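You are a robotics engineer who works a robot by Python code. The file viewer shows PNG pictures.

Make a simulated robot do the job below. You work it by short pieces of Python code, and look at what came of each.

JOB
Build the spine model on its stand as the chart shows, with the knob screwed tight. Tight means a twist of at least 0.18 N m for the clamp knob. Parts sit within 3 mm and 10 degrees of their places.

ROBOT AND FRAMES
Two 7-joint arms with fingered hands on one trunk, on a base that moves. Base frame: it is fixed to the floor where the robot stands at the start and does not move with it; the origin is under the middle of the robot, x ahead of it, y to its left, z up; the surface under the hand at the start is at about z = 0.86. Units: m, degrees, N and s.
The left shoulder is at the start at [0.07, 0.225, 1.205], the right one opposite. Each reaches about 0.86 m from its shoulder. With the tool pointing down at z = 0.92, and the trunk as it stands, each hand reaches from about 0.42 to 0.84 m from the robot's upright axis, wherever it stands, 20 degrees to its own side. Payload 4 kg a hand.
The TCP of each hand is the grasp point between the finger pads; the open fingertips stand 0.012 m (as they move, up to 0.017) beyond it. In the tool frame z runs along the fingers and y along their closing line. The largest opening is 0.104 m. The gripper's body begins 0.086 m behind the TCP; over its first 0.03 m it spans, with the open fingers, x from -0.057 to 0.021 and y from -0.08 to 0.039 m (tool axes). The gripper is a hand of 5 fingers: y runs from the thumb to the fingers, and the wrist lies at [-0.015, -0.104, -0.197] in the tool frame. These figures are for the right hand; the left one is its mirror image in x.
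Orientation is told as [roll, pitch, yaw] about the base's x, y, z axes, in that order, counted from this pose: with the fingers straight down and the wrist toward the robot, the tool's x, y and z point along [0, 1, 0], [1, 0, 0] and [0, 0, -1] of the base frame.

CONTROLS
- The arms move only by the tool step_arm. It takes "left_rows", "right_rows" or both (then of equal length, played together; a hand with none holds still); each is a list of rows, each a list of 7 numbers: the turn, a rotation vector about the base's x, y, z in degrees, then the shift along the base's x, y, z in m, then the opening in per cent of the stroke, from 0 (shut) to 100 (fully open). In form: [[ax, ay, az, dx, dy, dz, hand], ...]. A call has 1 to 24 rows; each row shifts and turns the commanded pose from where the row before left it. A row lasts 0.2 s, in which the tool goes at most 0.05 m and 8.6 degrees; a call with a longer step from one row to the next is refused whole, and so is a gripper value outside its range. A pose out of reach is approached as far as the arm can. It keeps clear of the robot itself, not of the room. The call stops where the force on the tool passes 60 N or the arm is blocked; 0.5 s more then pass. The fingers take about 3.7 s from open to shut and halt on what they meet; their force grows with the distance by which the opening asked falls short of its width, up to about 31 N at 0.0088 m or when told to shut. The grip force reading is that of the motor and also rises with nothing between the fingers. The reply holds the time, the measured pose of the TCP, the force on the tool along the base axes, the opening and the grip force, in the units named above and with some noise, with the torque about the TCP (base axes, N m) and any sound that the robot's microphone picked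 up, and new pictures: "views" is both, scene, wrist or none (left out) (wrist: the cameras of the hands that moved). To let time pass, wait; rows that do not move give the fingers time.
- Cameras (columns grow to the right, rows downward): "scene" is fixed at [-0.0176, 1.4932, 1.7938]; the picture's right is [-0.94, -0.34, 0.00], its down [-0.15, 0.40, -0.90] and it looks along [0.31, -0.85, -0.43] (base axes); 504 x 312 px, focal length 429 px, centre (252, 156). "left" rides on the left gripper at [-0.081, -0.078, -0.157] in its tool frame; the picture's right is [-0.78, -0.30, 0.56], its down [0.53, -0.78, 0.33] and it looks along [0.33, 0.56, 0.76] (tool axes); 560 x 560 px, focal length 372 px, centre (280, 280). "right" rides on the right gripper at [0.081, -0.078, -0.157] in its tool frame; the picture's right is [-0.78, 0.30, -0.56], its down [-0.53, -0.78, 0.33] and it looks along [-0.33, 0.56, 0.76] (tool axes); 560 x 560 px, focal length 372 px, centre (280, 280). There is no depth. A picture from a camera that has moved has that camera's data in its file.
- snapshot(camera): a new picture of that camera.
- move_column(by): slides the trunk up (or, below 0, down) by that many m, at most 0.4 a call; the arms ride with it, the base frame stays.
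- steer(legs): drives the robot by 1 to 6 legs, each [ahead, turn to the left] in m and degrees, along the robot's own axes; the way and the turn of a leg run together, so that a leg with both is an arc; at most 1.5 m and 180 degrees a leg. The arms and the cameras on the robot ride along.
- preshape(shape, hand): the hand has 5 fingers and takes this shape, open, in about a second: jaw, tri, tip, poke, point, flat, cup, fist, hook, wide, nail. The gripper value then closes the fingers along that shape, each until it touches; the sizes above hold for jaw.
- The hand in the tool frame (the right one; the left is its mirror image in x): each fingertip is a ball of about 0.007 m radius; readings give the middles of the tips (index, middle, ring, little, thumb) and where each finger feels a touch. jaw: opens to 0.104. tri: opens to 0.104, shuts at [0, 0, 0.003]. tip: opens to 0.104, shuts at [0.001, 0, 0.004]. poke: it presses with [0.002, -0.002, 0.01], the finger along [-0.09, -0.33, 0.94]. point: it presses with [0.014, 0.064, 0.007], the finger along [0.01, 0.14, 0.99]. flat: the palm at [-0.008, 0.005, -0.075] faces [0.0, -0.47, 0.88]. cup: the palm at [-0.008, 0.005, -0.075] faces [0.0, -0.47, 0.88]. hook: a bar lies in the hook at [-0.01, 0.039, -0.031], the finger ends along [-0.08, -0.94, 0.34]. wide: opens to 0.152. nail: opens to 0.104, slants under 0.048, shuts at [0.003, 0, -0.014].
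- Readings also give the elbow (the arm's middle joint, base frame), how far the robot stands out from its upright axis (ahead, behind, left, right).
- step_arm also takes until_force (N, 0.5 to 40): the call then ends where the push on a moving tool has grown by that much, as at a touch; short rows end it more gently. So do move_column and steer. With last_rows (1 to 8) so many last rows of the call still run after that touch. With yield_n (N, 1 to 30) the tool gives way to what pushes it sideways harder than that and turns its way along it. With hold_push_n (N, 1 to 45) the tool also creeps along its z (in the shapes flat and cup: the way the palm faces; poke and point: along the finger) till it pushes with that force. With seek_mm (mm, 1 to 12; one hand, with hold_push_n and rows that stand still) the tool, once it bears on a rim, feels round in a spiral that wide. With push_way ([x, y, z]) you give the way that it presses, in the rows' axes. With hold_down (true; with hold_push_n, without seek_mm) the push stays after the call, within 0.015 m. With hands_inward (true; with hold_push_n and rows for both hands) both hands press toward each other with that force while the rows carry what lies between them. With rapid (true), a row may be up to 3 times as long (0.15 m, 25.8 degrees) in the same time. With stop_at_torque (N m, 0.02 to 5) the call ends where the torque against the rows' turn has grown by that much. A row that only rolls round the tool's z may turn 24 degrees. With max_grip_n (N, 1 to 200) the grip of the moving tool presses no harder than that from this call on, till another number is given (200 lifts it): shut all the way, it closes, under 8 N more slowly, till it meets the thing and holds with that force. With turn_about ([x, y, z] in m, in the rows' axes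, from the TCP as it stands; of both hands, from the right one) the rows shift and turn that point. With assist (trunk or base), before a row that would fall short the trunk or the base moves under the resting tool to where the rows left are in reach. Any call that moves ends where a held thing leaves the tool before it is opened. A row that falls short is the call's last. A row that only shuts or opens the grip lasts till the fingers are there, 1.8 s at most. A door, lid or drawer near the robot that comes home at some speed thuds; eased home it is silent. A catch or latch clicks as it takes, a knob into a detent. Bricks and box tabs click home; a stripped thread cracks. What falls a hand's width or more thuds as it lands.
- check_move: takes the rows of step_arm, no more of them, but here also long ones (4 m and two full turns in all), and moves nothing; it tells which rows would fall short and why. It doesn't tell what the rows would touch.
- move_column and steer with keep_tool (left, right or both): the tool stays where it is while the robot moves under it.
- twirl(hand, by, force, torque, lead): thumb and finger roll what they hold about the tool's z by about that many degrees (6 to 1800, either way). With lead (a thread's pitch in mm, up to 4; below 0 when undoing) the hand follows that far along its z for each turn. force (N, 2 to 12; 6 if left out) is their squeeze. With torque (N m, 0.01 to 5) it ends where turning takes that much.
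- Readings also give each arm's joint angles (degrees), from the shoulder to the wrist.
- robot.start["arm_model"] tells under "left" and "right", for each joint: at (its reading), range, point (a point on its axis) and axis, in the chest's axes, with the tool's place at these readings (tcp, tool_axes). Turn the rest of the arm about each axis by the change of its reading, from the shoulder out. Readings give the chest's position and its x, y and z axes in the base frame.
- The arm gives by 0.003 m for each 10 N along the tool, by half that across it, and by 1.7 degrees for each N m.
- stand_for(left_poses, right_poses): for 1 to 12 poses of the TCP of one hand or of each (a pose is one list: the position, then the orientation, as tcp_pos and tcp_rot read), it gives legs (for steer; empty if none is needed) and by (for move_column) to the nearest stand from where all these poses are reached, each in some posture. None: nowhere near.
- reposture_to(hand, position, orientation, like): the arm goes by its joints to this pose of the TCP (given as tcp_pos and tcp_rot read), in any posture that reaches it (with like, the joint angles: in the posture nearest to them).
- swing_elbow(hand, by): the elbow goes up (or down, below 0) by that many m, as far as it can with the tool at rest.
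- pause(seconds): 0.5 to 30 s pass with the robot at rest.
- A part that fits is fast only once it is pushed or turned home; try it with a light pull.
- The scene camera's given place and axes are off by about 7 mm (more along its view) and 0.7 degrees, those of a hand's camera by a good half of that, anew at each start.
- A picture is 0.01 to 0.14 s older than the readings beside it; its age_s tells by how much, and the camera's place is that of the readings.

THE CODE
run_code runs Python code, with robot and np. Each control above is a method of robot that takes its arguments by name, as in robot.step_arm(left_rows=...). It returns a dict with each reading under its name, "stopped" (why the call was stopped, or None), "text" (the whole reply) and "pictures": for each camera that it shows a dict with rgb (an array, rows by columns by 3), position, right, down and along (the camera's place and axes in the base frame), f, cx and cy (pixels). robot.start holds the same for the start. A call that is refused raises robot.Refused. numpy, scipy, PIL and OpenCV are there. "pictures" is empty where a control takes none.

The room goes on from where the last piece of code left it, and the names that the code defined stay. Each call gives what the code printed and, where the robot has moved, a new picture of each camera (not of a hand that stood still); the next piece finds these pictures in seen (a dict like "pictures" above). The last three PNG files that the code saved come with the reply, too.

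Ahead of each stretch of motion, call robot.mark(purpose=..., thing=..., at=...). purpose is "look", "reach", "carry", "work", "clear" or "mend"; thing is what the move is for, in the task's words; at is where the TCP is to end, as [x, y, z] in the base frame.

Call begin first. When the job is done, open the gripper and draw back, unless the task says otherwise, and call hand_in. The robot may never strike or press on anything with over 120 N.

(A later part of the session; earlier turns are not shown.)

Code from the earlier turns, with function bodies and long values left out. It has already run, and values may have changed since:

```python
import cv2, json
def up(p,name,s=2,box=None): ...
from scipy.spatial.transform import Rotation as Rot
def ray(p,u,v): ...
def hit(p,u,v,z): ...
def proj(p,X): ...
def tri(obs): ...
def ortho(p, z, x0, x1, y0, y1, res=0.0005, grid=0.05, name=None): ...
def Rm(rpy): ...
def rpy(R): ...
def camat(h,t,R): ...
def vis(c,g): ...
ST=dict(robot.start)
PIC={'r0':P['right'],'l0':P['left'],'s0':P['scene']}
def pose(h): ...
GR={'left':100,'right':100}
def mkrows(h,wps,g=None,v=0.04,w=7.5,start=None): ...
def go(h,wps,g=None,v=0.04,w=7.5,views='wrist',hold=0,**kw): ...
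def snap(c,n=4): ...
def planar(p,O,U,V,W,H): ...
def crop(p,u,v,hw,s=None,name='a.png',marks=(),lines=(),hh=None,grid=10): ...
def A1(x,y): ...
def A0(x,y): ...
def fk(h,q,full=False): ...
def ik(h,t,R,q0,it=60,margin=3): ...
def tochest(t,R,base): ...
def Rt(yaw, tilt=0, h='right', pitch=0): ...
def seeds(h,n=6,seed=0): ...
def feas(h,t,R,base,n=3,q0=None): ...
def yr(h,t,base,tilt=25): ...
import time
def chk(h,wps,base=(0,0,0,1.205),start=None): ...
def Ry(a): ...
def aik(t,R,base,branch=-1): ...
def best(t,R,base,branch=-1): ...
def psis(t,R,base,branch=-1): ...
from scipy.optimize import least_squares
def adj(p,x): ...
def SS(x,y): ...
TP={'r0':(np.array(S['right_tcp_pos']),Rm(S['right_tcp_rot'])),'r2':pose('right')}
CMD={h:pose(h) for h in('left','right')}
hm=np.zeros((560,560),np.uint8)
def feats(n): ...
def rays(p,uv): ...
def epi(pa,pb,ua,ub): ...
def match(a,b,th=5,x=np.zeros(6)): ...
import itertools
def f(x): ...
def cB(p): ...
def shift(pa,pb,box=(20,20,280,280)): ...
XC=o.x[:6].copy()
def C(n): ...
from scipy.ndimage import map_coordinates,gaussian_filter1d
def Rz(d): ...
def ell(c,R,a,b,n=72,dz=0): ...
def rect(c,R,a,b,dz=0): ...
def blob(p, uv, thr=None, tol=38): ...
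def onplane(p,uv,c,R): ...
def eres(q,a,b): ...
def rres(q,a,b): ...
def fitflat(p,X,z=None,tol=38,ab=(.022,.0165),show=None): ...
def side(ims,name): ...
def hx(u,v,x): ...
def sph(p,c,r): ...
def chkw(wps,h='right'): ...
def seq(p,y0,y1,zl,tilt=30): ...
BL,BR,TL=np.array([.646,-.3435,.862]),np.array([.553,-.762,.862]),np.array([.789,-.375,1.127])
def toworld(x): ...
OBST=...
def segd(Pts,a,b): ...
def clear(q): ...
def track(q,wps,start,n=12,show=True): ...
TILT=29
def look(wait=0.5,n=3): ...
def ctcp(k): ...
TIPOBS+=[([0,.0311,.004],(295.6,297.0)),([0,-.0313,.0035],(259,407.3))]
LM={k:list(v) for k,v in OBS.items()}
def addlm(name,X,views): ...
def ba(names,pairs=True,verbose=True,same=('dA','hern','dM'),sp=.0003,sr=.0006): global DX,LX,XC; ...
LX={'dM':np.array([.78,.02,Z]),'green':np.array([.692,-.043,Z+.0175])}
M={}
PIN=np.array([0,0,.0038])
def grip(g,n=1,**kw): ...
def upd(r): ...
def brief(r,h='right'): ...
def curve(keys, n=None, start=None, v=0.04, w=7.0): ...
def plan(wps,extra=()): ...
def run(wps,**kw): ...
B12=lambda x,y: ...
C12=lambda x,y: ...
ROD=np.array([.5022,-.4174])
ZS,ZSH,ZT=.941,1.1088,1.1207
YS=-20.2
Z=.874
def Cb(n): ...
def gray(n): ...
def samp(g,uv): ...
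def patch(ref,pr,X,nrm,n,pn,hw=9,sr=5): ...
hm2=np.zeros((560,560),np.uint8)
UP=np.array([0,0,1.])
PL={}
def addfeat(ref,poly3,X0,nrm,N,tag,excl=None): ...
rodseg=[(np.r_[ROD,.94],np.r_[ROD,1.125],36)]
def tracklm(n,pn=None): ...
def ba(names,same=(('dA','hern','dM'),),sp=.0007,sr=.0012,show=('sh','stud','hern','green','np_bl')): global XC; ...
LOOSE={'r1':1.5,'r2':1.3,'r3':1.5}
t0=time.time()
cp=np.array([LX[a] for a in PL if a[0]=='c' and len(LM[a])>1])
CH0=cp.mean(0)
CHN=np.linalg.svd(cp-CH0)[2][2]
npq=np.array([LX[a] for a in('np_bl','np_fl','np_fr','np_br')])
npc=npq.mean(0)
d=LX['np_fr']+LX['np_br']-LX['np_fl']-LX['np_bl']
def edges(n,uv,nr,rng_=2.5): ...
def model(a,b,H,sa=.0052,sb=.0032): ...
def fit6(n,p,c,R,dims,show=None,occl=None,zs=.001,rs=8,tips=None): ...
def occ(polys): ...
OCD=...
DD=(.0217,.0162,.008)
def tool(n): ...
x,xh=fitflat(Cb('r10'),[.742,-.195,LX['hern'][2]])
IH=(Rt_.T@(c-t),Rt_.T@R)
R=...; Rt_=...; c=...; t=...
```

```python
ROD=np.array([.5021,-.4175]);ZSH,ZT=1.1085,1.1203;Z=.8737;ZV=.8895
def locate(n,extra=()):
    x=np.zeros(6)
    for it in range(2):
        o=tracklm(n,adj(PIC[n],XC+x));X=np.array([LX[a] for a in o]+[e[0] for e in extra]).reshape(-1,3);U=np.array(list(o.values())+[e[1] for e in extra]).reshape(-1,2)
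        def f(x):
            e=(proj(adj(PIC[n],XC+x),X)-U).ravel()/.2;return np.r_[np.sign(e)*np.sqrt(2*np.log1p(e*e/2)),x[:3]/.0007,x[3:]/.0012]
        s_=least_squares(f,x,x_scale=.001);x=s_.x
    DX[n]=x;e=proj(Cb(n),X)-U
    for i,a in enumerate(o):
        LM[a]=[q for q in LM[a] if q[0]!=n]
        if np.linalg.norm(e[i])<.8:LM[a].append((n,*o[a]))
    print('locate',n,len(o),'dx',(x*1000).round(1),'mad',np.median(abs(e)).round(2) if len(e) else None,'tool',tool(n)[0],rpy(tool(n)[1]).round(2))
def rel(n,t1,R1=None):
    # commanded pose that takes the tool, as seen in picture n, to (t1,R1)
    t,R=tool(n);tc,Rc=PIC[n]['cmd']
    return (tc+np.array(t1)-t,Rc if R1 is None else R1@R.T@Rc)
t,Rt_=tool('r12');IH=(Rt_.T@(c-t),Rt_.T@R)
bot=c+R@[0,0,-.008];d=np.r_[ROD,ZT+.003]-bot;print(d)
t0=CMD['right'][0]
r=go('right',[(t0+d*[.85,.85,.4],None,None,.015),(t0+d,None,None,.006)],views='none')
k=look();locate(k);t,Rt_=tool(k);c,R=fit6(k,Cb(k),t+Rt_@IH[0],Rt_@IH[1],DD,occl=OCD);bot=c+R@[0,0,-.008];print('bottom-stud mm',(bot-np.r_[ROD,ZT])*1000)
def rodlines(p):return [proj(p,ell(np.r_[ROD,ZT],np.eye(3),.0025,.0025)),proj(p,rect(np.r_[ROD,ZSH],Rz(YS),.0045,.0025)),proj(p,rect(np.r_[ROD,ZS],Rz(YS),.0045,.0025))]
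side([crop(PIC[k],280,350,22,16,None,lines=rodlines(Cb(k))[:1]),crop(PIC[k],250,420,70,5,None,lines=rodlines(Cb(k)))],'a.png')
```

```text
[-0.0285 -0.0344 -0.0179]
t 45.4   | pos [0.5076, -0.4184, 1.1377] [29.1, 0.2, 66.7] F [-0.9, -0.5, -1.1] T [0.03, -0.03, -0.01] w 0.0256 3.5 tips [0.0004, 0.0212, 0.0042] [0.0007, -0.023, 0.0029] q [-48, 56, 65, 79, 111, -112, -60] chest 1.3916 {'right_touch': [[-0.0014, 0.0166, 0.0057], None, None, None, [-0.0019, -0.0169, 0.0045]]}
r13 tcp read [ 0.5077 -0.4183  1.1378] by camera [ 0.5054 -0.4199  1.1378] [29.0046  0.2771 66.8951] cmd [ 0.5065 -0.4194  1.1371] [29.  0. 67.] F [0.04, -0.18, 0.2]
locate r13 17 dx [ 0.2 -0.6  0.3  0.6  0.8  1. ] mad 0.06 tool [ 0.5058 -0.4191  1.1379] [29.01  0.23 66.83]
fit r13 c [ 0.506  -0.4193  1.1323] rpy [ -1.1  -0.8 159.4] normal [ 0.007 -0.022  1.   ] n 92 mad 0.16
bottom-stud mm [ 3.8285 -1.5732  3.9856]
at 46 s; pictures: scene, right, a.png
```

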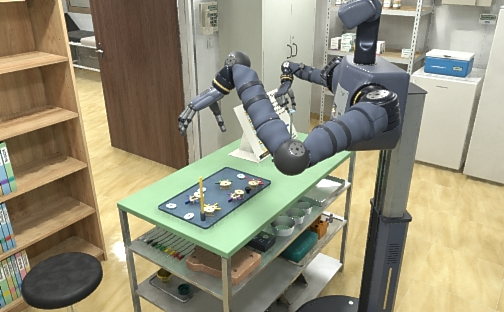

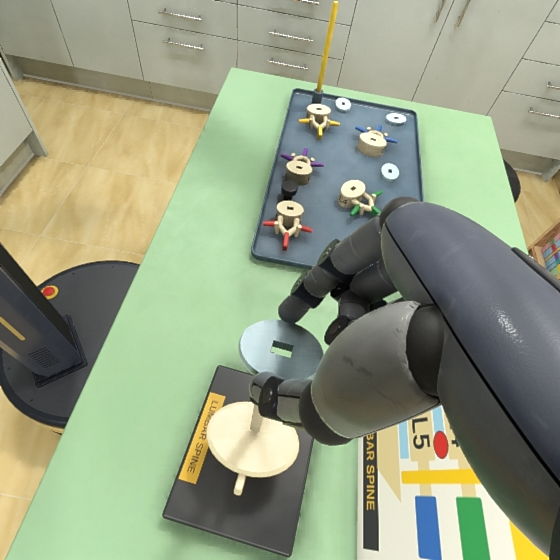

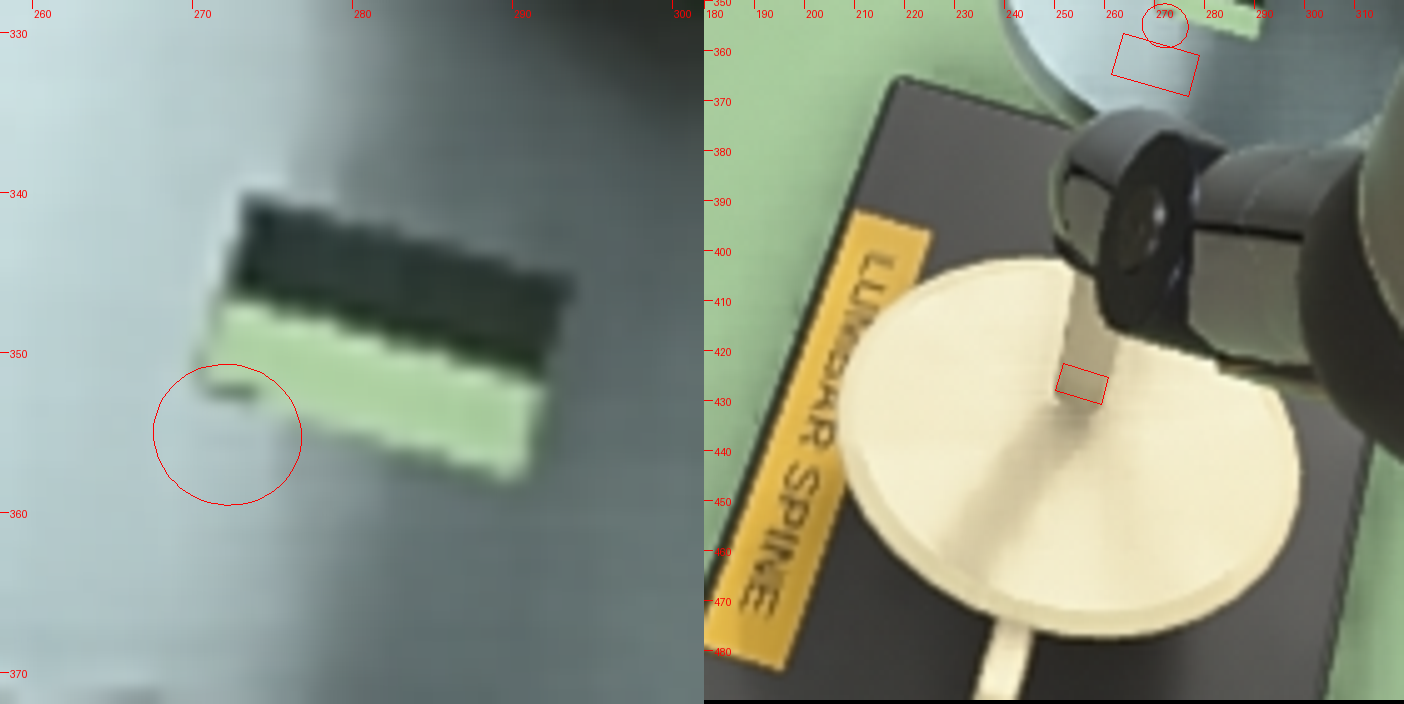

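```python
def hover(dims,occl,name='a.png',**kw):
    global IH
    k=look();locate(k);t,Rt_=tool(k);c,R=fit6(k,Cb(k),t+Rt_@IH[0],Rt_@IH[1],dims,occl=occl,**kw);IH=(Rt_.T@(c-t),Rt_.T@R)
    bot=c+R@[0,0,-dims[2]];e=bot-np.r_[ROD,ZT];print('bottom-stud mm',(e*1000).round(1),'in stand axes',(Rz(YS).T@e*1000).round(1),'top',(Rz(YS).T@(c-np.r_[ROD,ZT])*1000).round(1),'IH',IH[0])
    uv=proj(Cb(k),c)
    side([crop(PIC[k],*uv,22,15,None,lines=rodlines(Cb(k))[:1]),crop(PIC[k],uv[0]-10,uv[1]+30,110,3,None,lines=rodlines(Cb(k))[2:]+[proj(Cb(k),ell(c,R,*dims[:2]))],grid=20)],name)
    return k,c,R,e
d=np.r_[ROD,ZT+.0015]-bot
r=go('right',[(CMD['right'][0]+d,None,None,.003)],views='none')
k,c,R,e=hover(DD,OCD)
```

```text
t 46.6   | pos [0.5029, -0.4171, 1.1361] [29.0, 0.4, 66.8] F [-0.1, -0.1, 0.5] T [0.0, 0.01, 0.01] w 0.0256 2.9 tips [0.0004, 0.0212, 0.0042] [-0.0012, -0.023, 0.0037] q [-49, 56, 66, 80, 111, -112, -60] chest 1.3916 {'right_touch': [[-0.0019, 0.0172, 0.0052], None, None, None, [-0.0022, -0.017, 0.005]]}
r14 tcp read [ 0.503  -0.4172  1.136 ] by camera [ 0.5026 -0.4188  1.1368] [28.9989  0.2683 66.7827] cmd [ 0.5027 -0.4179  1.1347] [29.  0. 67.] F [0.03, -0.16, -0.23]
locate r14 17 dx [-0.6 -0.1  1.   0.4 -0.7  0.3] mad 0.07 tool [ 0.5021 -0.418   1.136 ] [29.05  0.26 66.79]
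fit r14 c [ 0.5023 -0.4181  1.1303] rpy [ -0.5  -1.1 160.1] normal [ 0.015 -0.015  1.   ] n 92 mad 0.17
bottom-stud mm [ 0.  -0.4  2. ] in stand axes [ 0.2 -0.4  2. ] top [ 0.3 -0.5 10. ] IH [-0.0029  0.0001  0.0048]
at 47 s; pictures: scene, right, a.png
```

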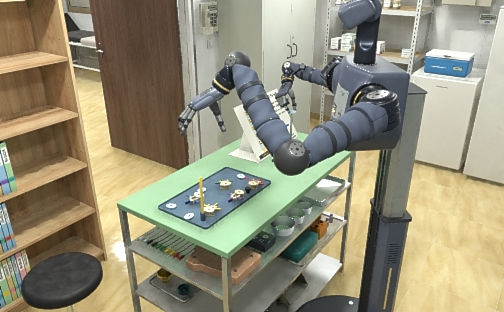

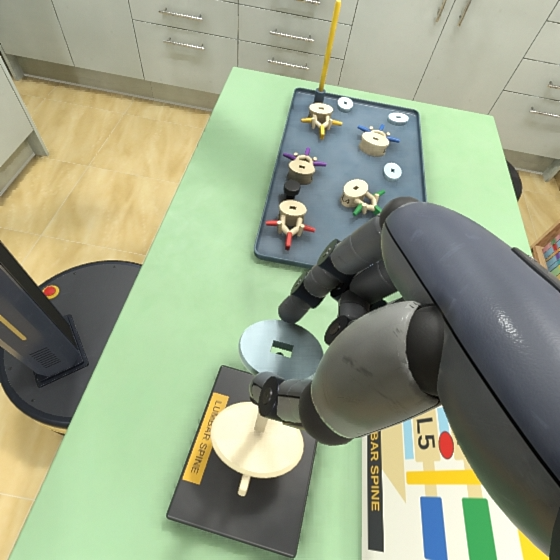

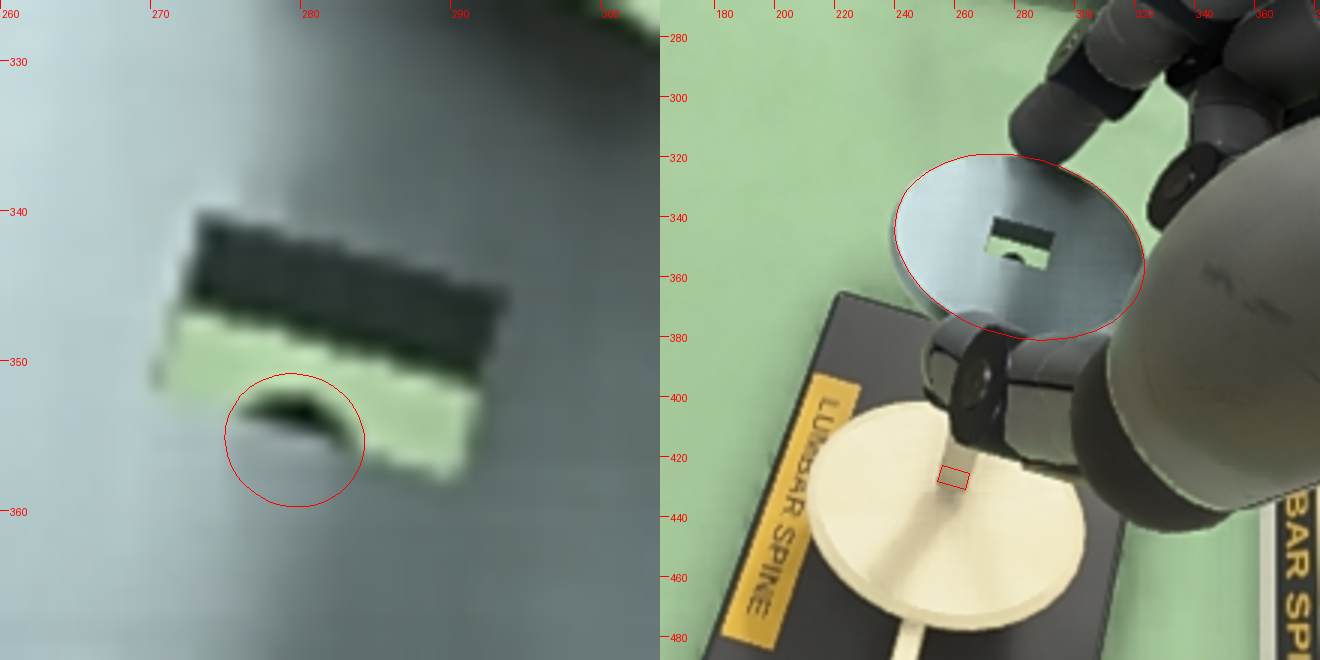

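```python
def go(h,wps,g=None,v=0.04,w=7.5,views='none',hold=0,**kw):
    rows,end,gg=mkrows(h,wps,g,v,w);t0,Rs=CMD[h];m0=pose(h)[0]
    rows+=[[0,0,0,0,0,0,gg]]*hold
    for i in range(0,len(rows),24):
        r=upd(robot.step_arm(**{h+'_rows':rows[i:i+24]},views=views,**kw))
        if r['stopped']: break
    GR[h]=gg
    if r['stopped']:
        path=t0+np.r_[np.zeros((1,3)),np.cumsum(np.array(rows)[:,3:6],0)];fine=np.concatenate([np.linspace(a,b,20) for a,b in zip(path[:-1],path[1:])])
        CMD[h]=(fine[np.linalg.norm(fine-pose(h)[0],axis=1).argmin()],end[1] if np.linalg.norm(Rot.from_matrix(end[1]@pose(h)[1].T).as_rotvec(degrees=True))<1 else pose(h)[1])
    elif 'hold_push_n' in kw or 'yield_n' in kw:CMD[h]=(pose(h)[0],end[1])
    else:CMD[h]=end
    brief(r,h);return r
def down(dz,v=.002,f=2.5,dxy=(0,0),**kw):
    return go('right',[(CMD['right'][0]+[dxy[0],dxy[1],-dz],None,None,v)],**({'until_force':f} if f else {}),**kw)
r=down(.011)
k,c,R,e=hover(DD,OCD)
```

```text
t 48.8   | pos [0.5035, -0.4177, 1.1244] [29.0, 0.4, 66.8] F [-0.7, -0.4, 0.4] T [-0.03, -0.02, 0.0] w 0.0256 2.8 tips [0.0004, 0.0212, 0.0042] [-0.0012, -0.023, 0.0037] q [-48, 56, 64, 79, 110, -111, -61] chest 1.3916 {'right_touch': [[-0.0018, 0.0172, 0.0045], None, None, None, [-0.0019, -0.0168, 0.0056]]}
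r15 tcp read [ 0.5036 -0.4177  1.1244] by camera [ 0.5035 -0.4189  1.124 ] [28.9685  0.2638 66.8214] cmd [ 0.5027 -0.4179  1.1237] [29.  0. 67.] F [0.09, -0.22, -0.33]
locate r15 17 dx [-0.3 -1.3 -0.2  0.5 -0.1  0.7] mad 0.09 tool [ 0.5031 -0.4178  1.1249] [29.    0.24 66.79]
fit r15 c [ 0.5028 -0.4176  1.1192] rpy [  0.9  -3.2 160.3] normal [ 0.057 -0.004  0.998] n 92 mad 0.13
bottom-stud mm [ 0.3 -0.  -9. ] in stand axes [ 0.3  0.1 -9. ] top [ 0.7  0.2 -1.1] IH [-0.0024  0.0001  0.0051]
at 49 s; pictures: scene, right, a.png
```

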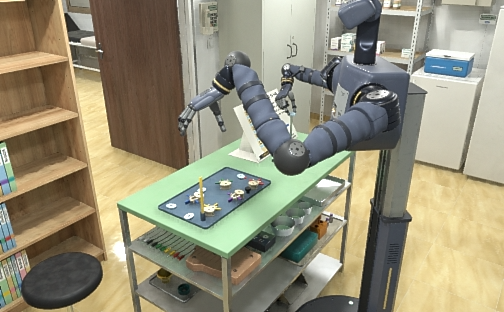

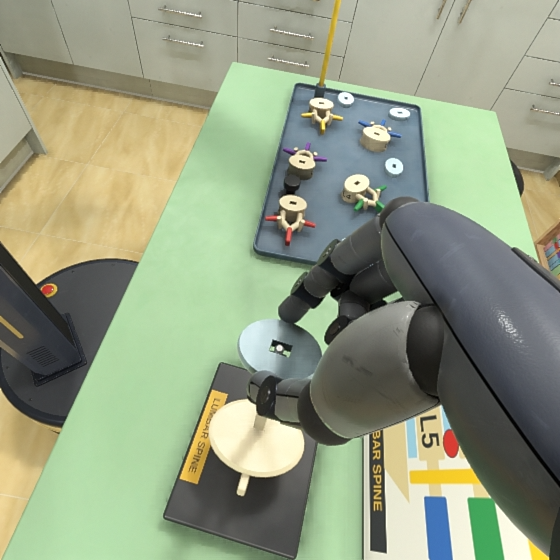

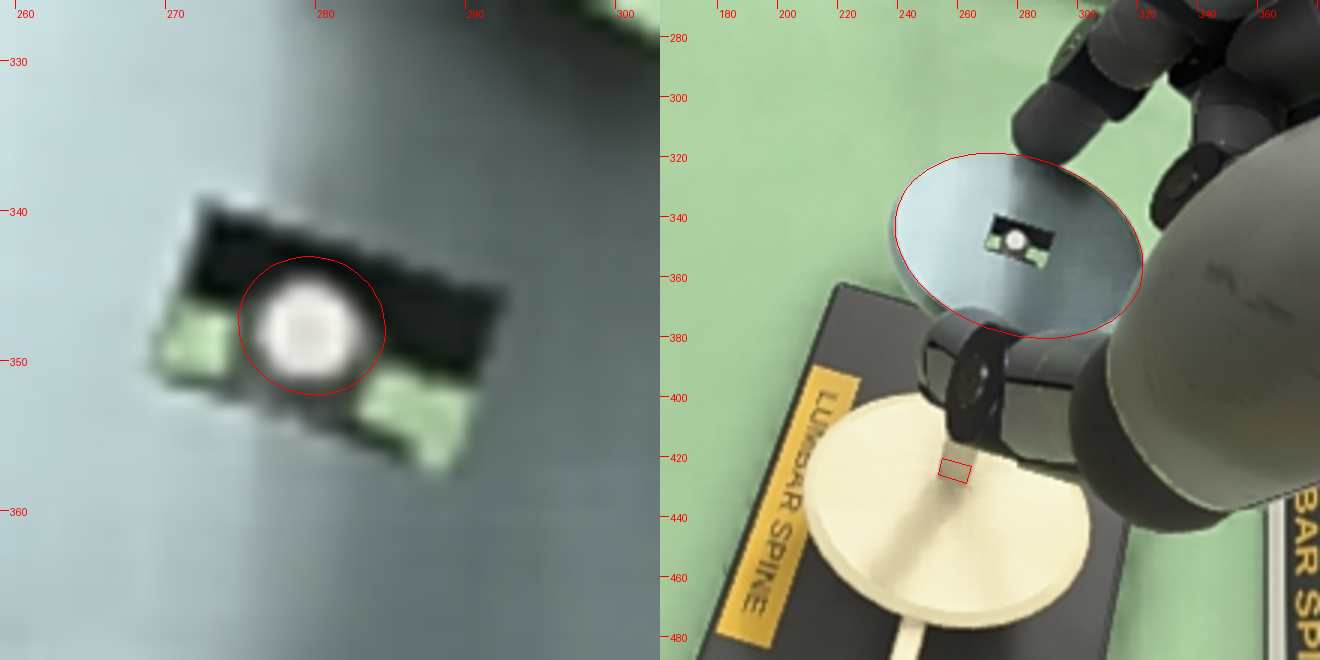

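```python
LM['stud'].append((k,279.6,347.8))
r=down(.018,dxy=(-.0004,0))
k,c,R,e=hover(DD,OCD)
```

```text
t 51.7   | pos [0.5032, -0.4189, 1.1077] [29.0, 0.3, 66.8] F [-0.8, 0.8, -0.5] T [-0.02, -0.03, 0.02] w 0.0259 2.7 tips [-0.0007, 0.0214, 0.0035] [0.0001, -0.0236, 0.002] q [-47, 55, 61, 78, 109, -110, -63] chest 1.3916 {'right_touch': [[-0.0009, 0.0173, 0.0056], None, None, None, [-0.0023, -0.0168, 0.0046]]}
r16 tcp read [ 0.5032 -0.4188  1.1078] by camera [ 0.5029 -0.4177  1.1095] [29.0979  0.2686 66.892 ] cmd [ 0.5023 -0.4179  1.1057] [29.  0. 67.] F [-0.79, -0.21, -0.24]
locate r16 15 dx [-0.1  1.   0.6 -1.   0.5  1.5] mad 0.06 tool [ 0.503  -0.4183  1.1084] [29.11  0.32 66.8 ]
fit r16 c [ 0.5028 -0.4183  1.1028] rpy [  0.2  -3.  160.6] normal [ 0.051 -0.015  0.999] n 84 mad 0.17
bottom-stud mm [  0.3  -0.7 -25.5] in stand axes [  0.5  -0.5 -25.5] top [  1.   -0.5 -17.5] IH [-0.0026 -0.      0.0049]
at 52 s; pictures: scene, right, a.png
```

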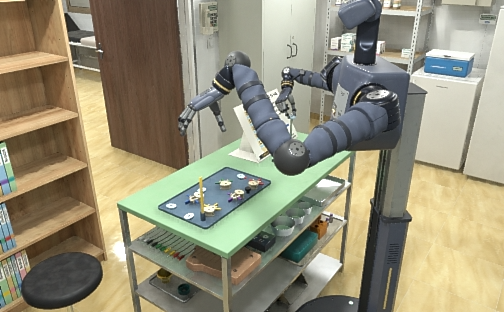

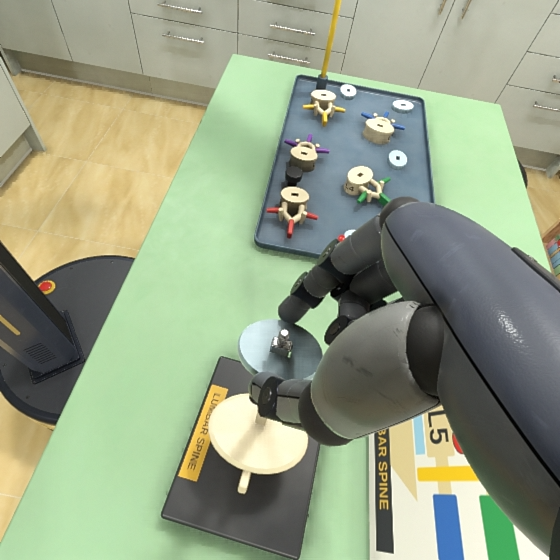

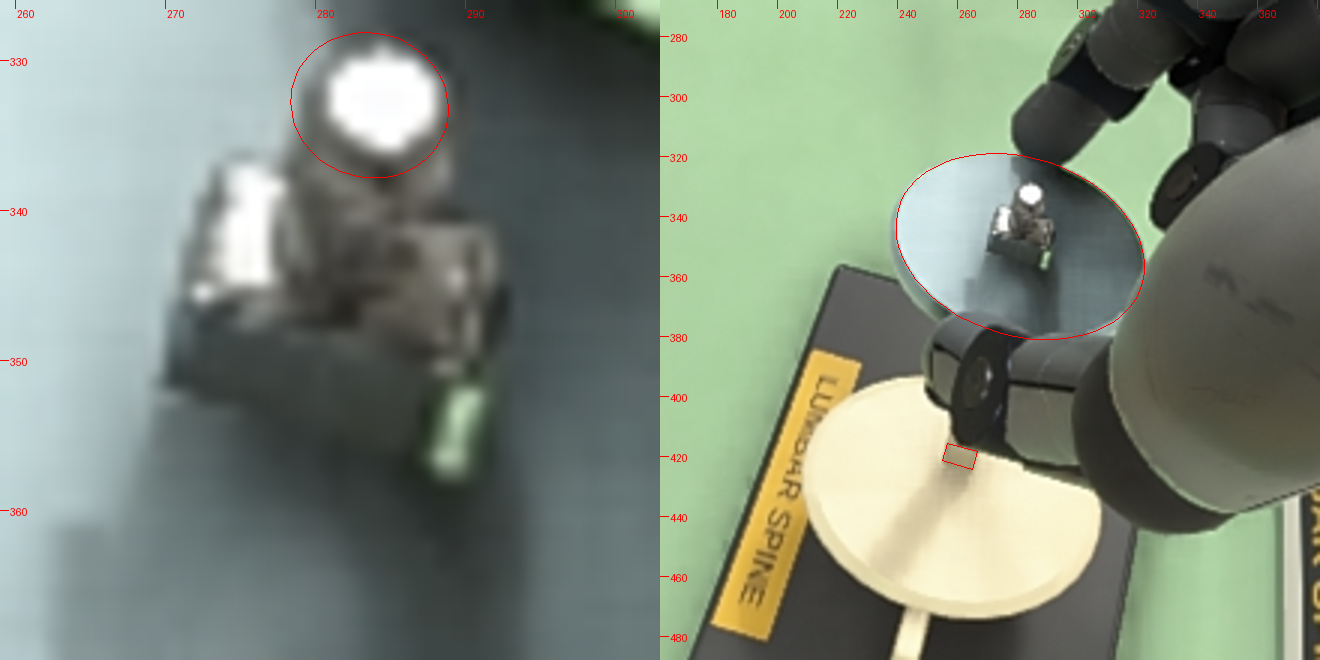

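```python
t0=CMD['right'][0]
r=go('right',[(t0+[-.0008,.0006,-.005],None,None,.005),(t0+[-.0008,.0006,-.08],None,None,.005)],until_force=3.5)
k,c,R,e=hover(DD,OCD)
```

```text
t 56.0   | pos [0.5006, -0.4184, 1.0237] [29.1, 0.1, 66.8] F [-0.1, -0.2, 1.1] T [-0.02, 0.0, 0.0] w 0.0259 3.2 tips [0.0003, 0.0229, 0.0053] [-0.0012, -0.0226, 0.0032] q [-41, 54, 48, 71, 105, -103, -73] chest 1.3921 {'right_touch': [[-0.0013, 0.0167, 0.005], None, None, None, [-0.0019, -0.0169, 0.0056]]}
r17 tcp read [ 0.5006 -0.4184  1.0238] by camera [ 0.5006 -0.4182  1.0276] [29.1128  0.2732 66.8367] cmd [ 0.5015 -0.4173  1.0257] [29.  0. 67.] F [0.21, -0.38, 0.21]
locate r17 10 dx [0.5 0.6 1.  0.1 0.6 0.9] mad 0.08 tool [ 0.5013 -0.4182  1.0265] [29.12  0.26 66.78]
fit r17 c [ 0.5017 -0.4187  1.0218] rpy [  1.2  -3.  161. ] normal [0.056 0.003 0.998] n 78 mad 0.15
bottom-stud mm [  -0.9   -1.2 -106.5] in stand axes [  -0.4   -1.5 -106.5] top [  0.   -1.3 -98.5] IH [-0.0027 -0.0003  0.0038]
at 56 s; pictures: scene, right, a.png
```

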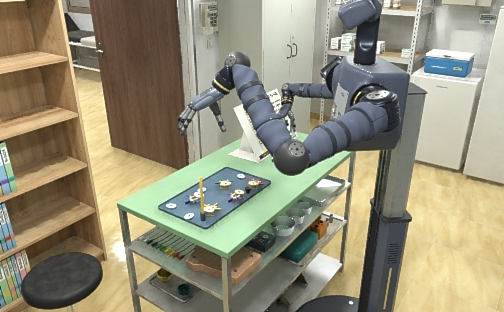

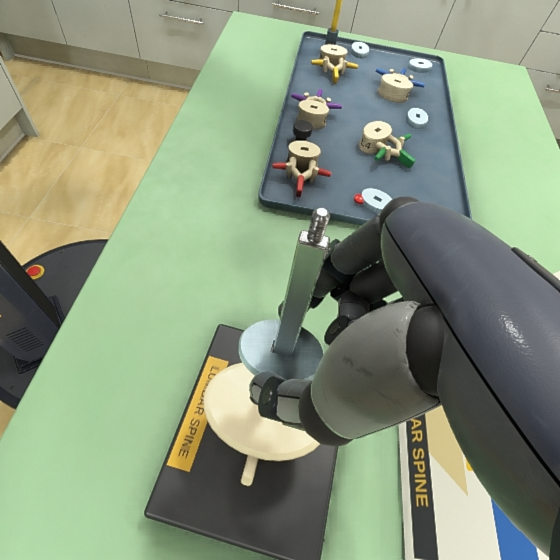

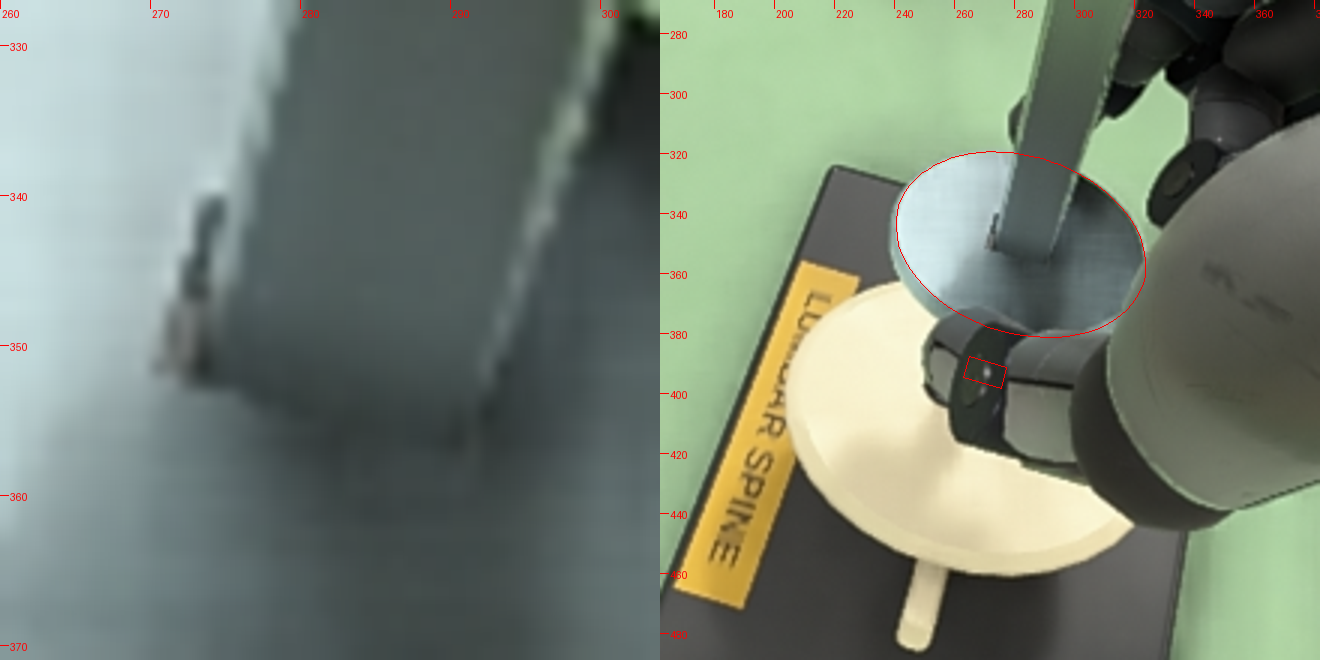

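```python
t0=CMD['right'][0]
r=go('right',[(t0+[.0003,.0003,-.068],None,None,.005),(t0+[.0003,.0003,-.079],None,None,.0015)],until_force=3)
k,c,R,e=hover(DD,OCD);brief(ST)
```

```text
t 61.4 STOP: stopped in row 22 (right hand): the force on the tool changed by as much as was asked; the commanded pose now  | pos [0.5037, -0.417, 0.9512] [29.0, 0.3, 66.8] F [0.3, -0.1, 0.8] T [0.01, -0.01, 0.01] w 0.0274 4.4 tips [0.0001, 0.021, 0.0038] [-0.0007, -0.0224, 0.0033] q [-31, 53, 34, 59, 102, -98, -82] chest 1.3926 {'right_touch': [[-0.0015, 0.0162, 0.0039], None, None, None, [-0.0013, -0.0166, 0.0041]], 'stopped in row 22 (right hand)': "the force on the tool changed by as much as was asked; the commanded pose now lies on the row's line, as far along as the tool got"}
r18 tcp read [ 0.5036 -0.4171  0.9511] by camera [ 0.5024 -0.4172  0.9511] [29.074   0.3692 66.8179] cmd [ 0.5018 -0.417   0.9512] [29.  0. 67.] F [-0.38, 0.41, 1.88]
locate r18 5 dx [ 0.7 -0.5 -0.9  0.4  0.6  0.4] mad 0.14 tool [ 0.5031 -0.4173  0.9523] [29.06  0.34 66.78]
fit r18 c [ 0.5027 -0.4175  0.9467] rpy [  1.9  -6.1 161.1] normal [ 0.11  -0.003  0.994] n 75 mad 0.18
bottom-stud mm [  -0.3    0.1 -181.6] in stand axes [  -0.3   -0.  -181.6] top [   0.6    0.2 -173.6] IH [-0.0025 -0.0003  0.005 ]
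t 61.9   | pos [0.5036, -0.4171, 0.9511] [29.0, 0.3, 66.8] F [-0.38, 0.41, 1.88] T [0.0, 0.02, 0.0] w 0.028 4.8 tips [0.0001, 0.021, 0.0038] [-0.0007, -0.0224, 0.0033] q [-31, 53, 34, 59, 102, -98, -82] chest 1.3926 {'right_touch': [[-0.0003, 0.0163, 0.0044], None, None, None, [-0.0009, -0.0172, 0.0048]]}
at 62 s; pictures: scene, right, a.png
```

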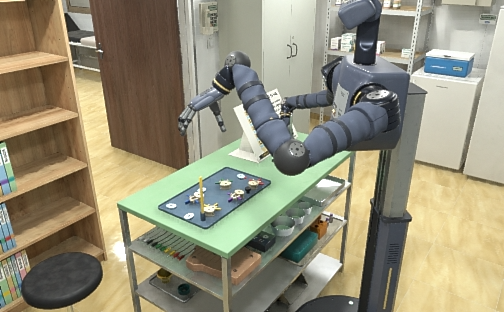

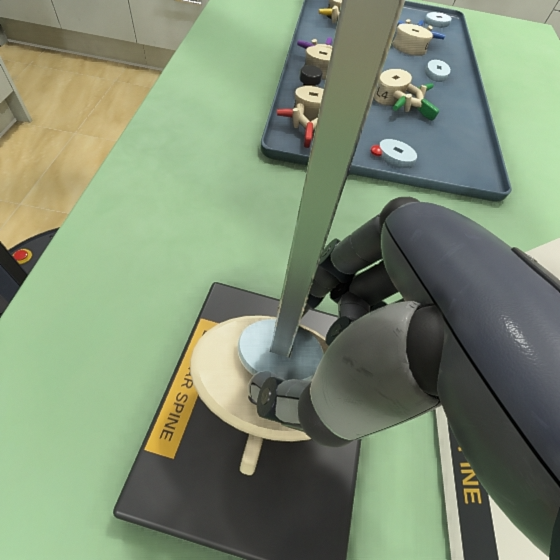

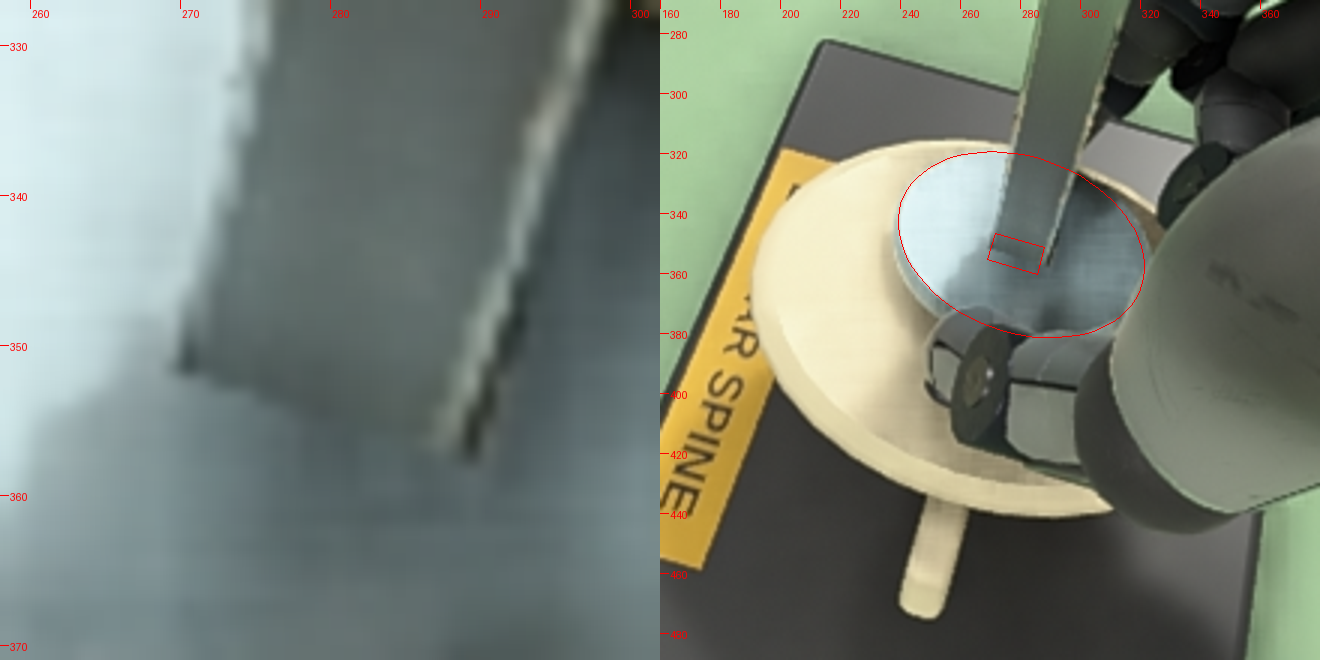

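```python
robot.mark(purpose='clear',thing='first disc',at=[0.545,-0.435,1.04])
HSEG=[([0,-.033,.003],[0,-.048,-.05],.012),([0,-.048,-.05],[0,-.04,-.11],.02),([0,.033,.003],[.01,.048,-.05],.011),([.01,.048,-.05],[.012,.015,-.09],.012),([-.01,.02,-.035],[-.045,.015,-.05],.018),([-.04,.015,-.08],[-.035,-.04,-.125],.02)]
def clear(q):
    T,RR,ax,pt=fk('right',q,True);S_,E,W=toworld(pt[1]),toworld(pt[3]),toworld(pt[5]);w=lambda a:toworld(T+RR@a);H=w([-.015,-.065,-.145]);Cm=w([.081,-.078,-.157])
    hs=[(w(a),w(b),r) for a,b,r in HSEG]
    return {k:round(min(segd(v,S_,E)-.05,segd(v,E,W)-.04,segd(v,W,H)-.04),3) for k,v in OBST.items()}|{'cam':round(min(segd(v,H,Cm)-.02 for v in OBST.values()),3)}|{'h_'+k:round(min(segd(v,a,b)-r for a,b,r in hs),3) for k,v in OBST.items()}
r=grip(50)
blue=np.array([.7578,.0872,ZV])
def tcpfor(c,yaw,depth,tilt=None):return np.array(c)+[0,0,-depth]-Rt(yaw,tilt or TILT)@PIN
g=tcpfor(blue,-29.6,.008)
w1=curve([([.545,-.435,1.03],66,TILT),([.60,-.33,1.10],50,TILT),([.70,-.10,1.06],5,TILT),(g+[-.002,-.003,.04],-29.6,TILT)])
plan(w1,[(g,Rt(-29.6,TILT))])
def carry(g,y0,y1,end):
    return [(g+[0,0,.05],Rt(y0,TILT))]+[(np.r_[g[:2]+(np.array(end[:2])-g[:2])*a,g[2]+.05+(end[2]-g[2]-.05)*b],Rt(y0+(y1-y0)*c,TILT)) for a,b,c in((.25,.4,.2),(.5,.75,.45),(.75,1,.72),(1,1,1))]
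plan(w1,[(g,Rt(-29.6,TILT))]+carry(g,-29.6,159.8,[*ROD,1.155])+[(np.r_[ROD,z],Rt(159.8,TILT)) for z in(1.05,.965)])
```

```text
t 63.3   | pos [0.5027, -0.4182, 0.9512] [29.0, 0.3, 66.8] F [-0.12, -0.09, 0.49] T [0.01, -0.01, -0.02] w 0.0529 0.1 tips [-0.0005, 0.0327, 0.0038] [-0.0004, -0.0348, 0.0027] q [-31, 53, 34, 59, 102, -98, -82] chest 1.3926 {}
rows 21 ok True end [ 15.   8. -15.  75. -20. -52.  89.] margin [33. 31. 99. 32. 56. 11. 83.] {'rod': 0.068, 'chart': 0.108, 'nerve': 0.137, 'cam': 0.06, 'h_rod': 0.017, 'h_chart': 0.086, 'h_nerve': 0.117}
every row is in reach
rows 21 ok False end [ -65.  104.    7.   84.  111.  -75. -129.] margin [ 1. 31. 93. 32. 42.  1. 37.] {'rod': 0.062, 'chart': 0.103, 'nerve': 0.137, 'cam': 0.058, 'h_rod': -0.007, 'h_chart': 0.086, 'h_nerve': 0.117}
every row is in reach
at 63 s; pictures: scene, right
```

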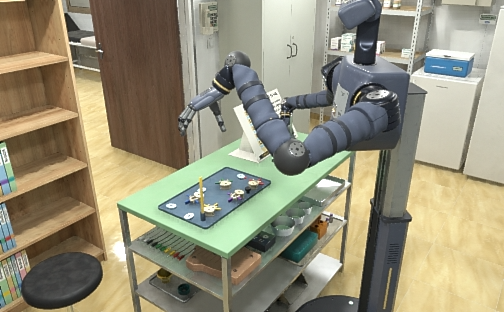

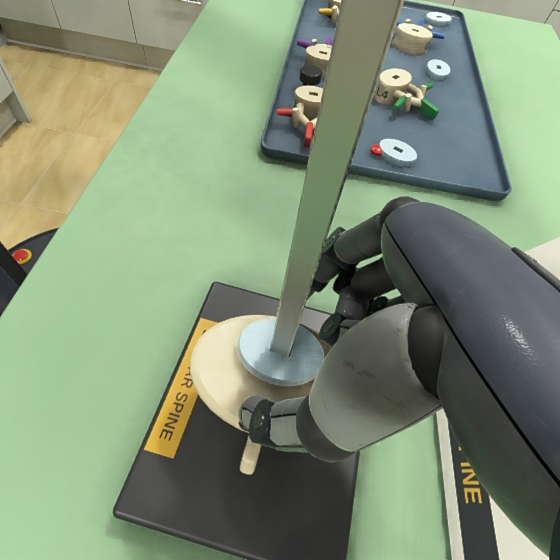

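```python
robot.mark(purpose='reach',thing='L5 vertebra (blue)',at=g.round(3).tolist())
r=run(w1,g=66);k=look();DX[k]=np.zeros(6)
print(fitflat(Cb(k),blue,tol=25,show='a.png',ab=(.025,.0175)))
```

```text
t 68.1   | pos [0.7538, 0.0819, 0.9236] [28.8, -0.1, -29.4] F [-0.5, -0.2, 0.3] T [-0.01, -0.03, -0.01] w 0.0705 0.1 tips [-0.0001, 0.041, 0.0033] [-0.0001, -0.0434, 0.0021] q [15, 12, -17, 84, -15, -60, 88] chest 1.3921 {}
r19 tcp read [0.754  0.0816 0.9235] by camera [0.7554 0.0823 0.9245] [ 28.78    -0.1468 -29.3024] cmd [0.7549 0.0826 0.9248] [ 29.    0.  -29.6] F [0.15, 0.54, -0.21]
a.png origin 192 291 scale 6
(array([  0.759 ,   0.0874, 150.3204,   0.0253,   0.0177]), array([  0.7591,   0.0874, 150.3091,   0.0052,   0.0032]))
at 69 s; pictures: scene, right, a.png
```

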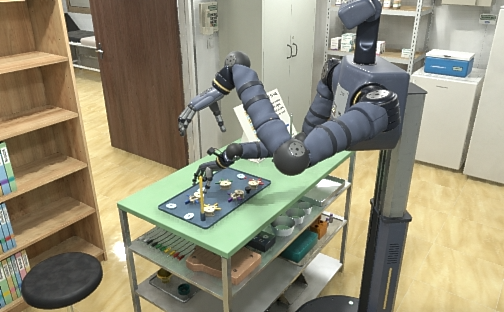

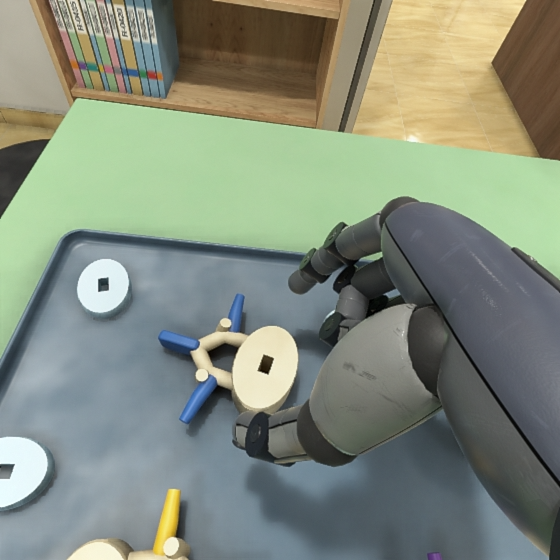

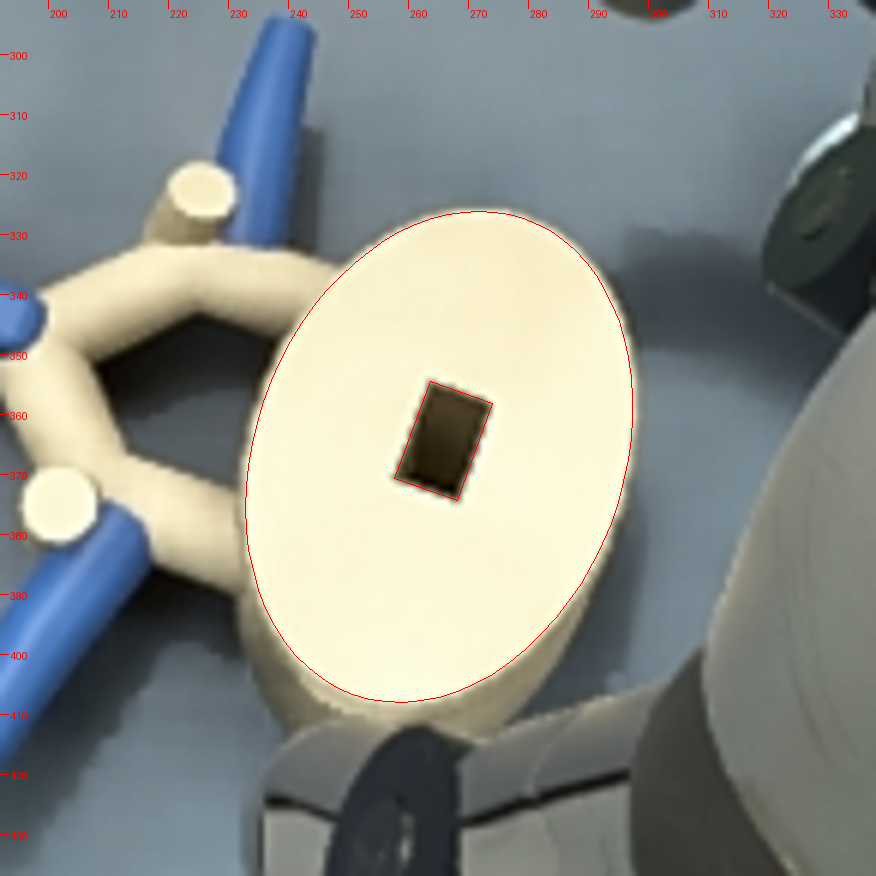

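```python
blue=np.array([.7585,.0873,ZV]);g=tcpfor(blue,-29.7,.009)
r=go('right',[(g+[0,0,.02],Rt(-29.8,TILT),None,.012),(g,None,None,.007)])
def pregrasp(X,ab,tol=25,name='a.png'):
    k=look();DX[k]=np.zeros(6);t,R=tool(k);zc=(TP[k][0][2]+t[2]+2*CMD['right'][0][2])/4
    z=X[2]+t[2]-zc;x,xh=fitflat(Cb(k),np.r_[X[:2],z],tol=tol,show=name,ab=ab);print(x,xh)
    tips=PIC[k]['tips'];pp=t+R@np.array([0,-.0004,.0034]);y=rpy(R)[2];d=np.r_[xh[:2]-pp[:2],0]
    print('offset mm along/across pinch',(Rz(y).T@d*1000).round(1),'yaw diff',round((xh[2]-y+45)%90-45,1),'depth',round((z-pp[2])*1000,1))
    return k,np.r_[xh[:2],z],Rz((x[2]+xh[2])/2 if abs(x[2]-xh[2])<3 else xh[2]),d
k,c,R,d=pregrasp(blue,(.025,.0175))
```

```text
t 69.9   | pos [0.759, 0.0859, 0.8835] [29.0, 0.3, -29.8] F [0.4, 0.4, -1.1] T [0.0, 0.0, 0.0] w 0.0705 0.1 tips [-0.0001, 0.041, 0.0033] [-0.0001, -0.0434, 0.0021] q [16, 12, -21, 75, -17, -54, 94] chest 1.3905 {}
r20 tcp read [0.7589 0.0857 0.8837] by camera [0.7593 0.0867 0.8853] [ 29.0919   0.1632 -29.8083] cmd [0.7576 0.0857 0.8838] [ 29.    0.  -29.8] F [0.13, -0.44, 0.09]
a.png origin 182 242 scale 5
[  0.7589   0.088  150.9192   0.0253   0.0177] [  0.759    0.0878 150.498    0.0052   0.0032]
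offset mm along/across pinch [-0.5 -0.9  0. ] yaw diff 0.3 depth 8.3
at 70 s; pictures: scene, right, a.png
```

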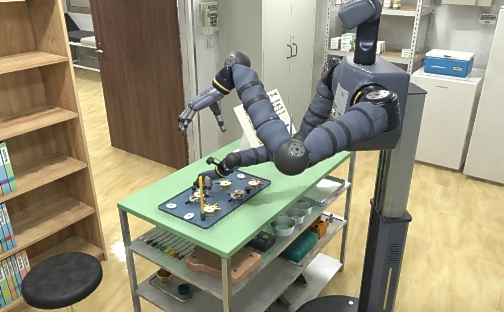

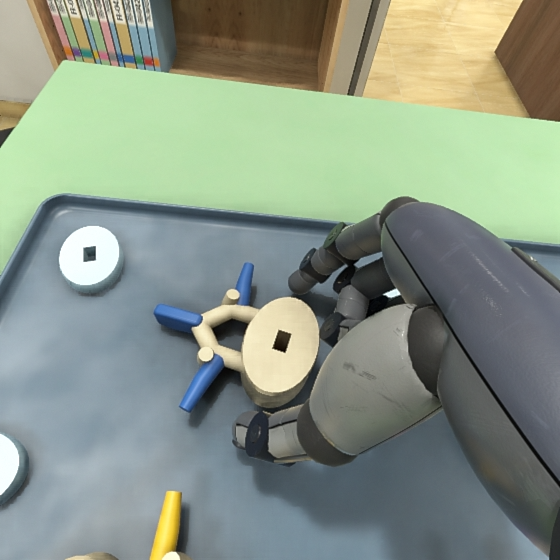

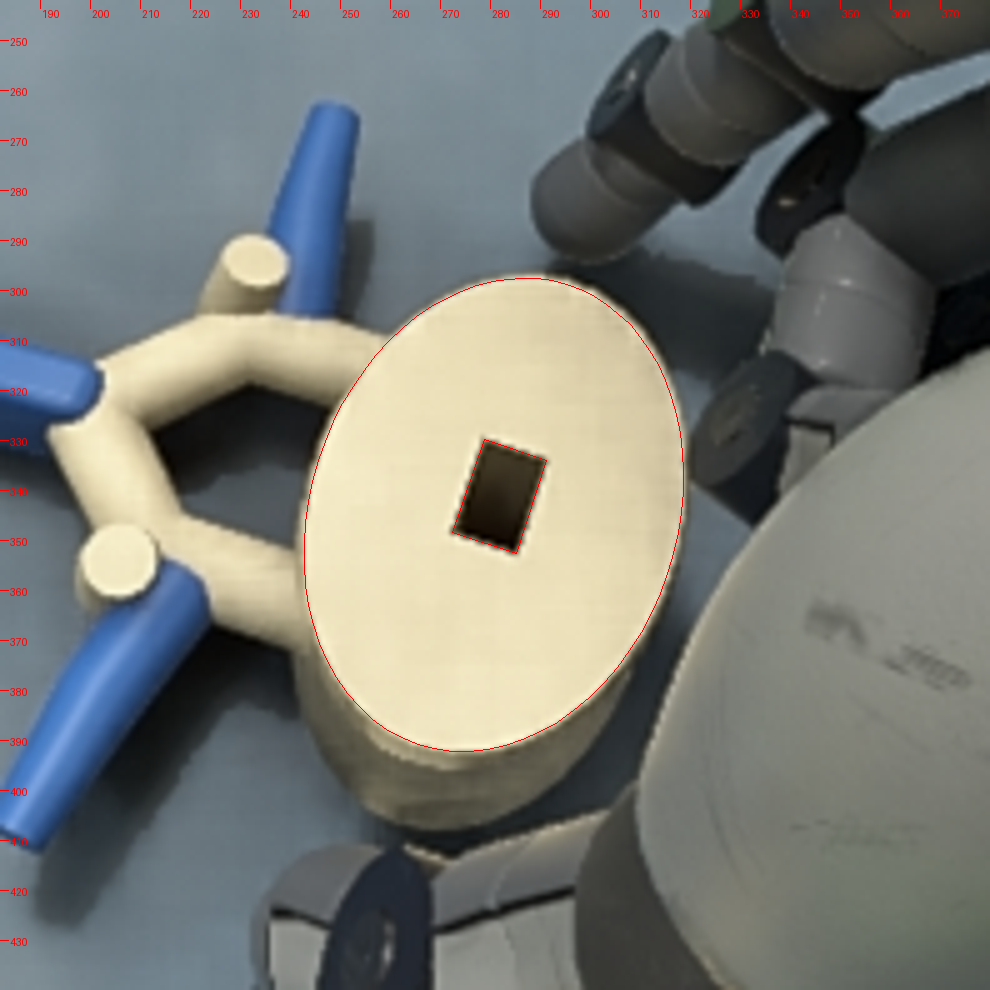

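```python
t,Rt_=tool(k);IH=(Rt_.T@(c-t),Rt_.T@R);k0=k
r=grip(0,2,max_grip_n=8)
k1=look(0)
robot.mark(purpose='carry',thing='L5 vertebra (blue)',at=[0.502,-0.416,0.966])
t1=CMD['right'][0]
r=go('right',[(t1+[0,0,.006],None,None,.004),(t1+[0,0,.045],None,None,.01)])
k=look();DX[k]=np.zeros(6);brief(ST)
side([crop(PIC[n],250,345,105,3,None,grid=20) for n in(k1,k)],'a.png')
```

```text
t 72.3   | pos [0.7589, 0.0856, 0.8835] [29.0, 0.2, -29.9] F [0.08, -0.13, -0.07] T [0.0, 0.02, 0.01] w 0.0463 8.1 tips [0.0004, 0.0294, 0.0038] [-0.0001, -0.0336, 0.0027] q [16, 12, -21, 75, -17, -54, 94] chest 1.3905 {'right_touch': [[-0.0012, 0.0254, 0.0035], None, None, None, [-0.0011, -0.0276, 0.0019]]}
r21 tcp read [0.7589 0.0856 0.8835] by camera [0.7593 0.0866 0.8851] [ 29.0733   0.1643 -29.8097] cmd [0.7576 0.0857 0.8838] [ 29.    0.  -29.8] F [0.08, -0.13, -0.07]
t 73.7 STOP: stopped in row 5 (right hand): the held thing left the tool; the commanded pose is now the measured one | pos [0.7578, 0.0853, 0.9171] [29.0, 0.2, -29.9] F [0.7, -0.4, -0.1] T [0.05, 0.02, 0.0] w 0.0235 0.0 tips [0.0, 0.0169, 0.004] [-0.0005, -0.0197, 0.0026] q [16, 13, -20, 82, -15, -59, 91] chest 1.3905 {'stopped in row 5 (right hand)': 'the held thing left the tool; the commanded pose is now the measured one'}
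r22 tcp read [0.758  0.0854 0.917 ] by camera [0.758  0.0849 0.9185] [ 29.0575   0.2313 -29.8507] cmd [0.7576 0.0857 0.917 ] [ 29.    0.  -29.8] F [0.21, 0.52, 0.14]
t 74.5   | pos [0.758, 0.0854, 0.917] [29.0, 0.2, -29.9] F [0.21, 0.52, 0.14] T [0.01, 0.01, -0.04] w 0.001 0.1 tips [0.0025, 0.0065, 0.004] [-0.0002, -0.0099, 0.0029] q [16, 13, -20, 82, -15, -59, 91] chest 1.3905 {}
at 74 s; pictures: scene, right, a.png
```

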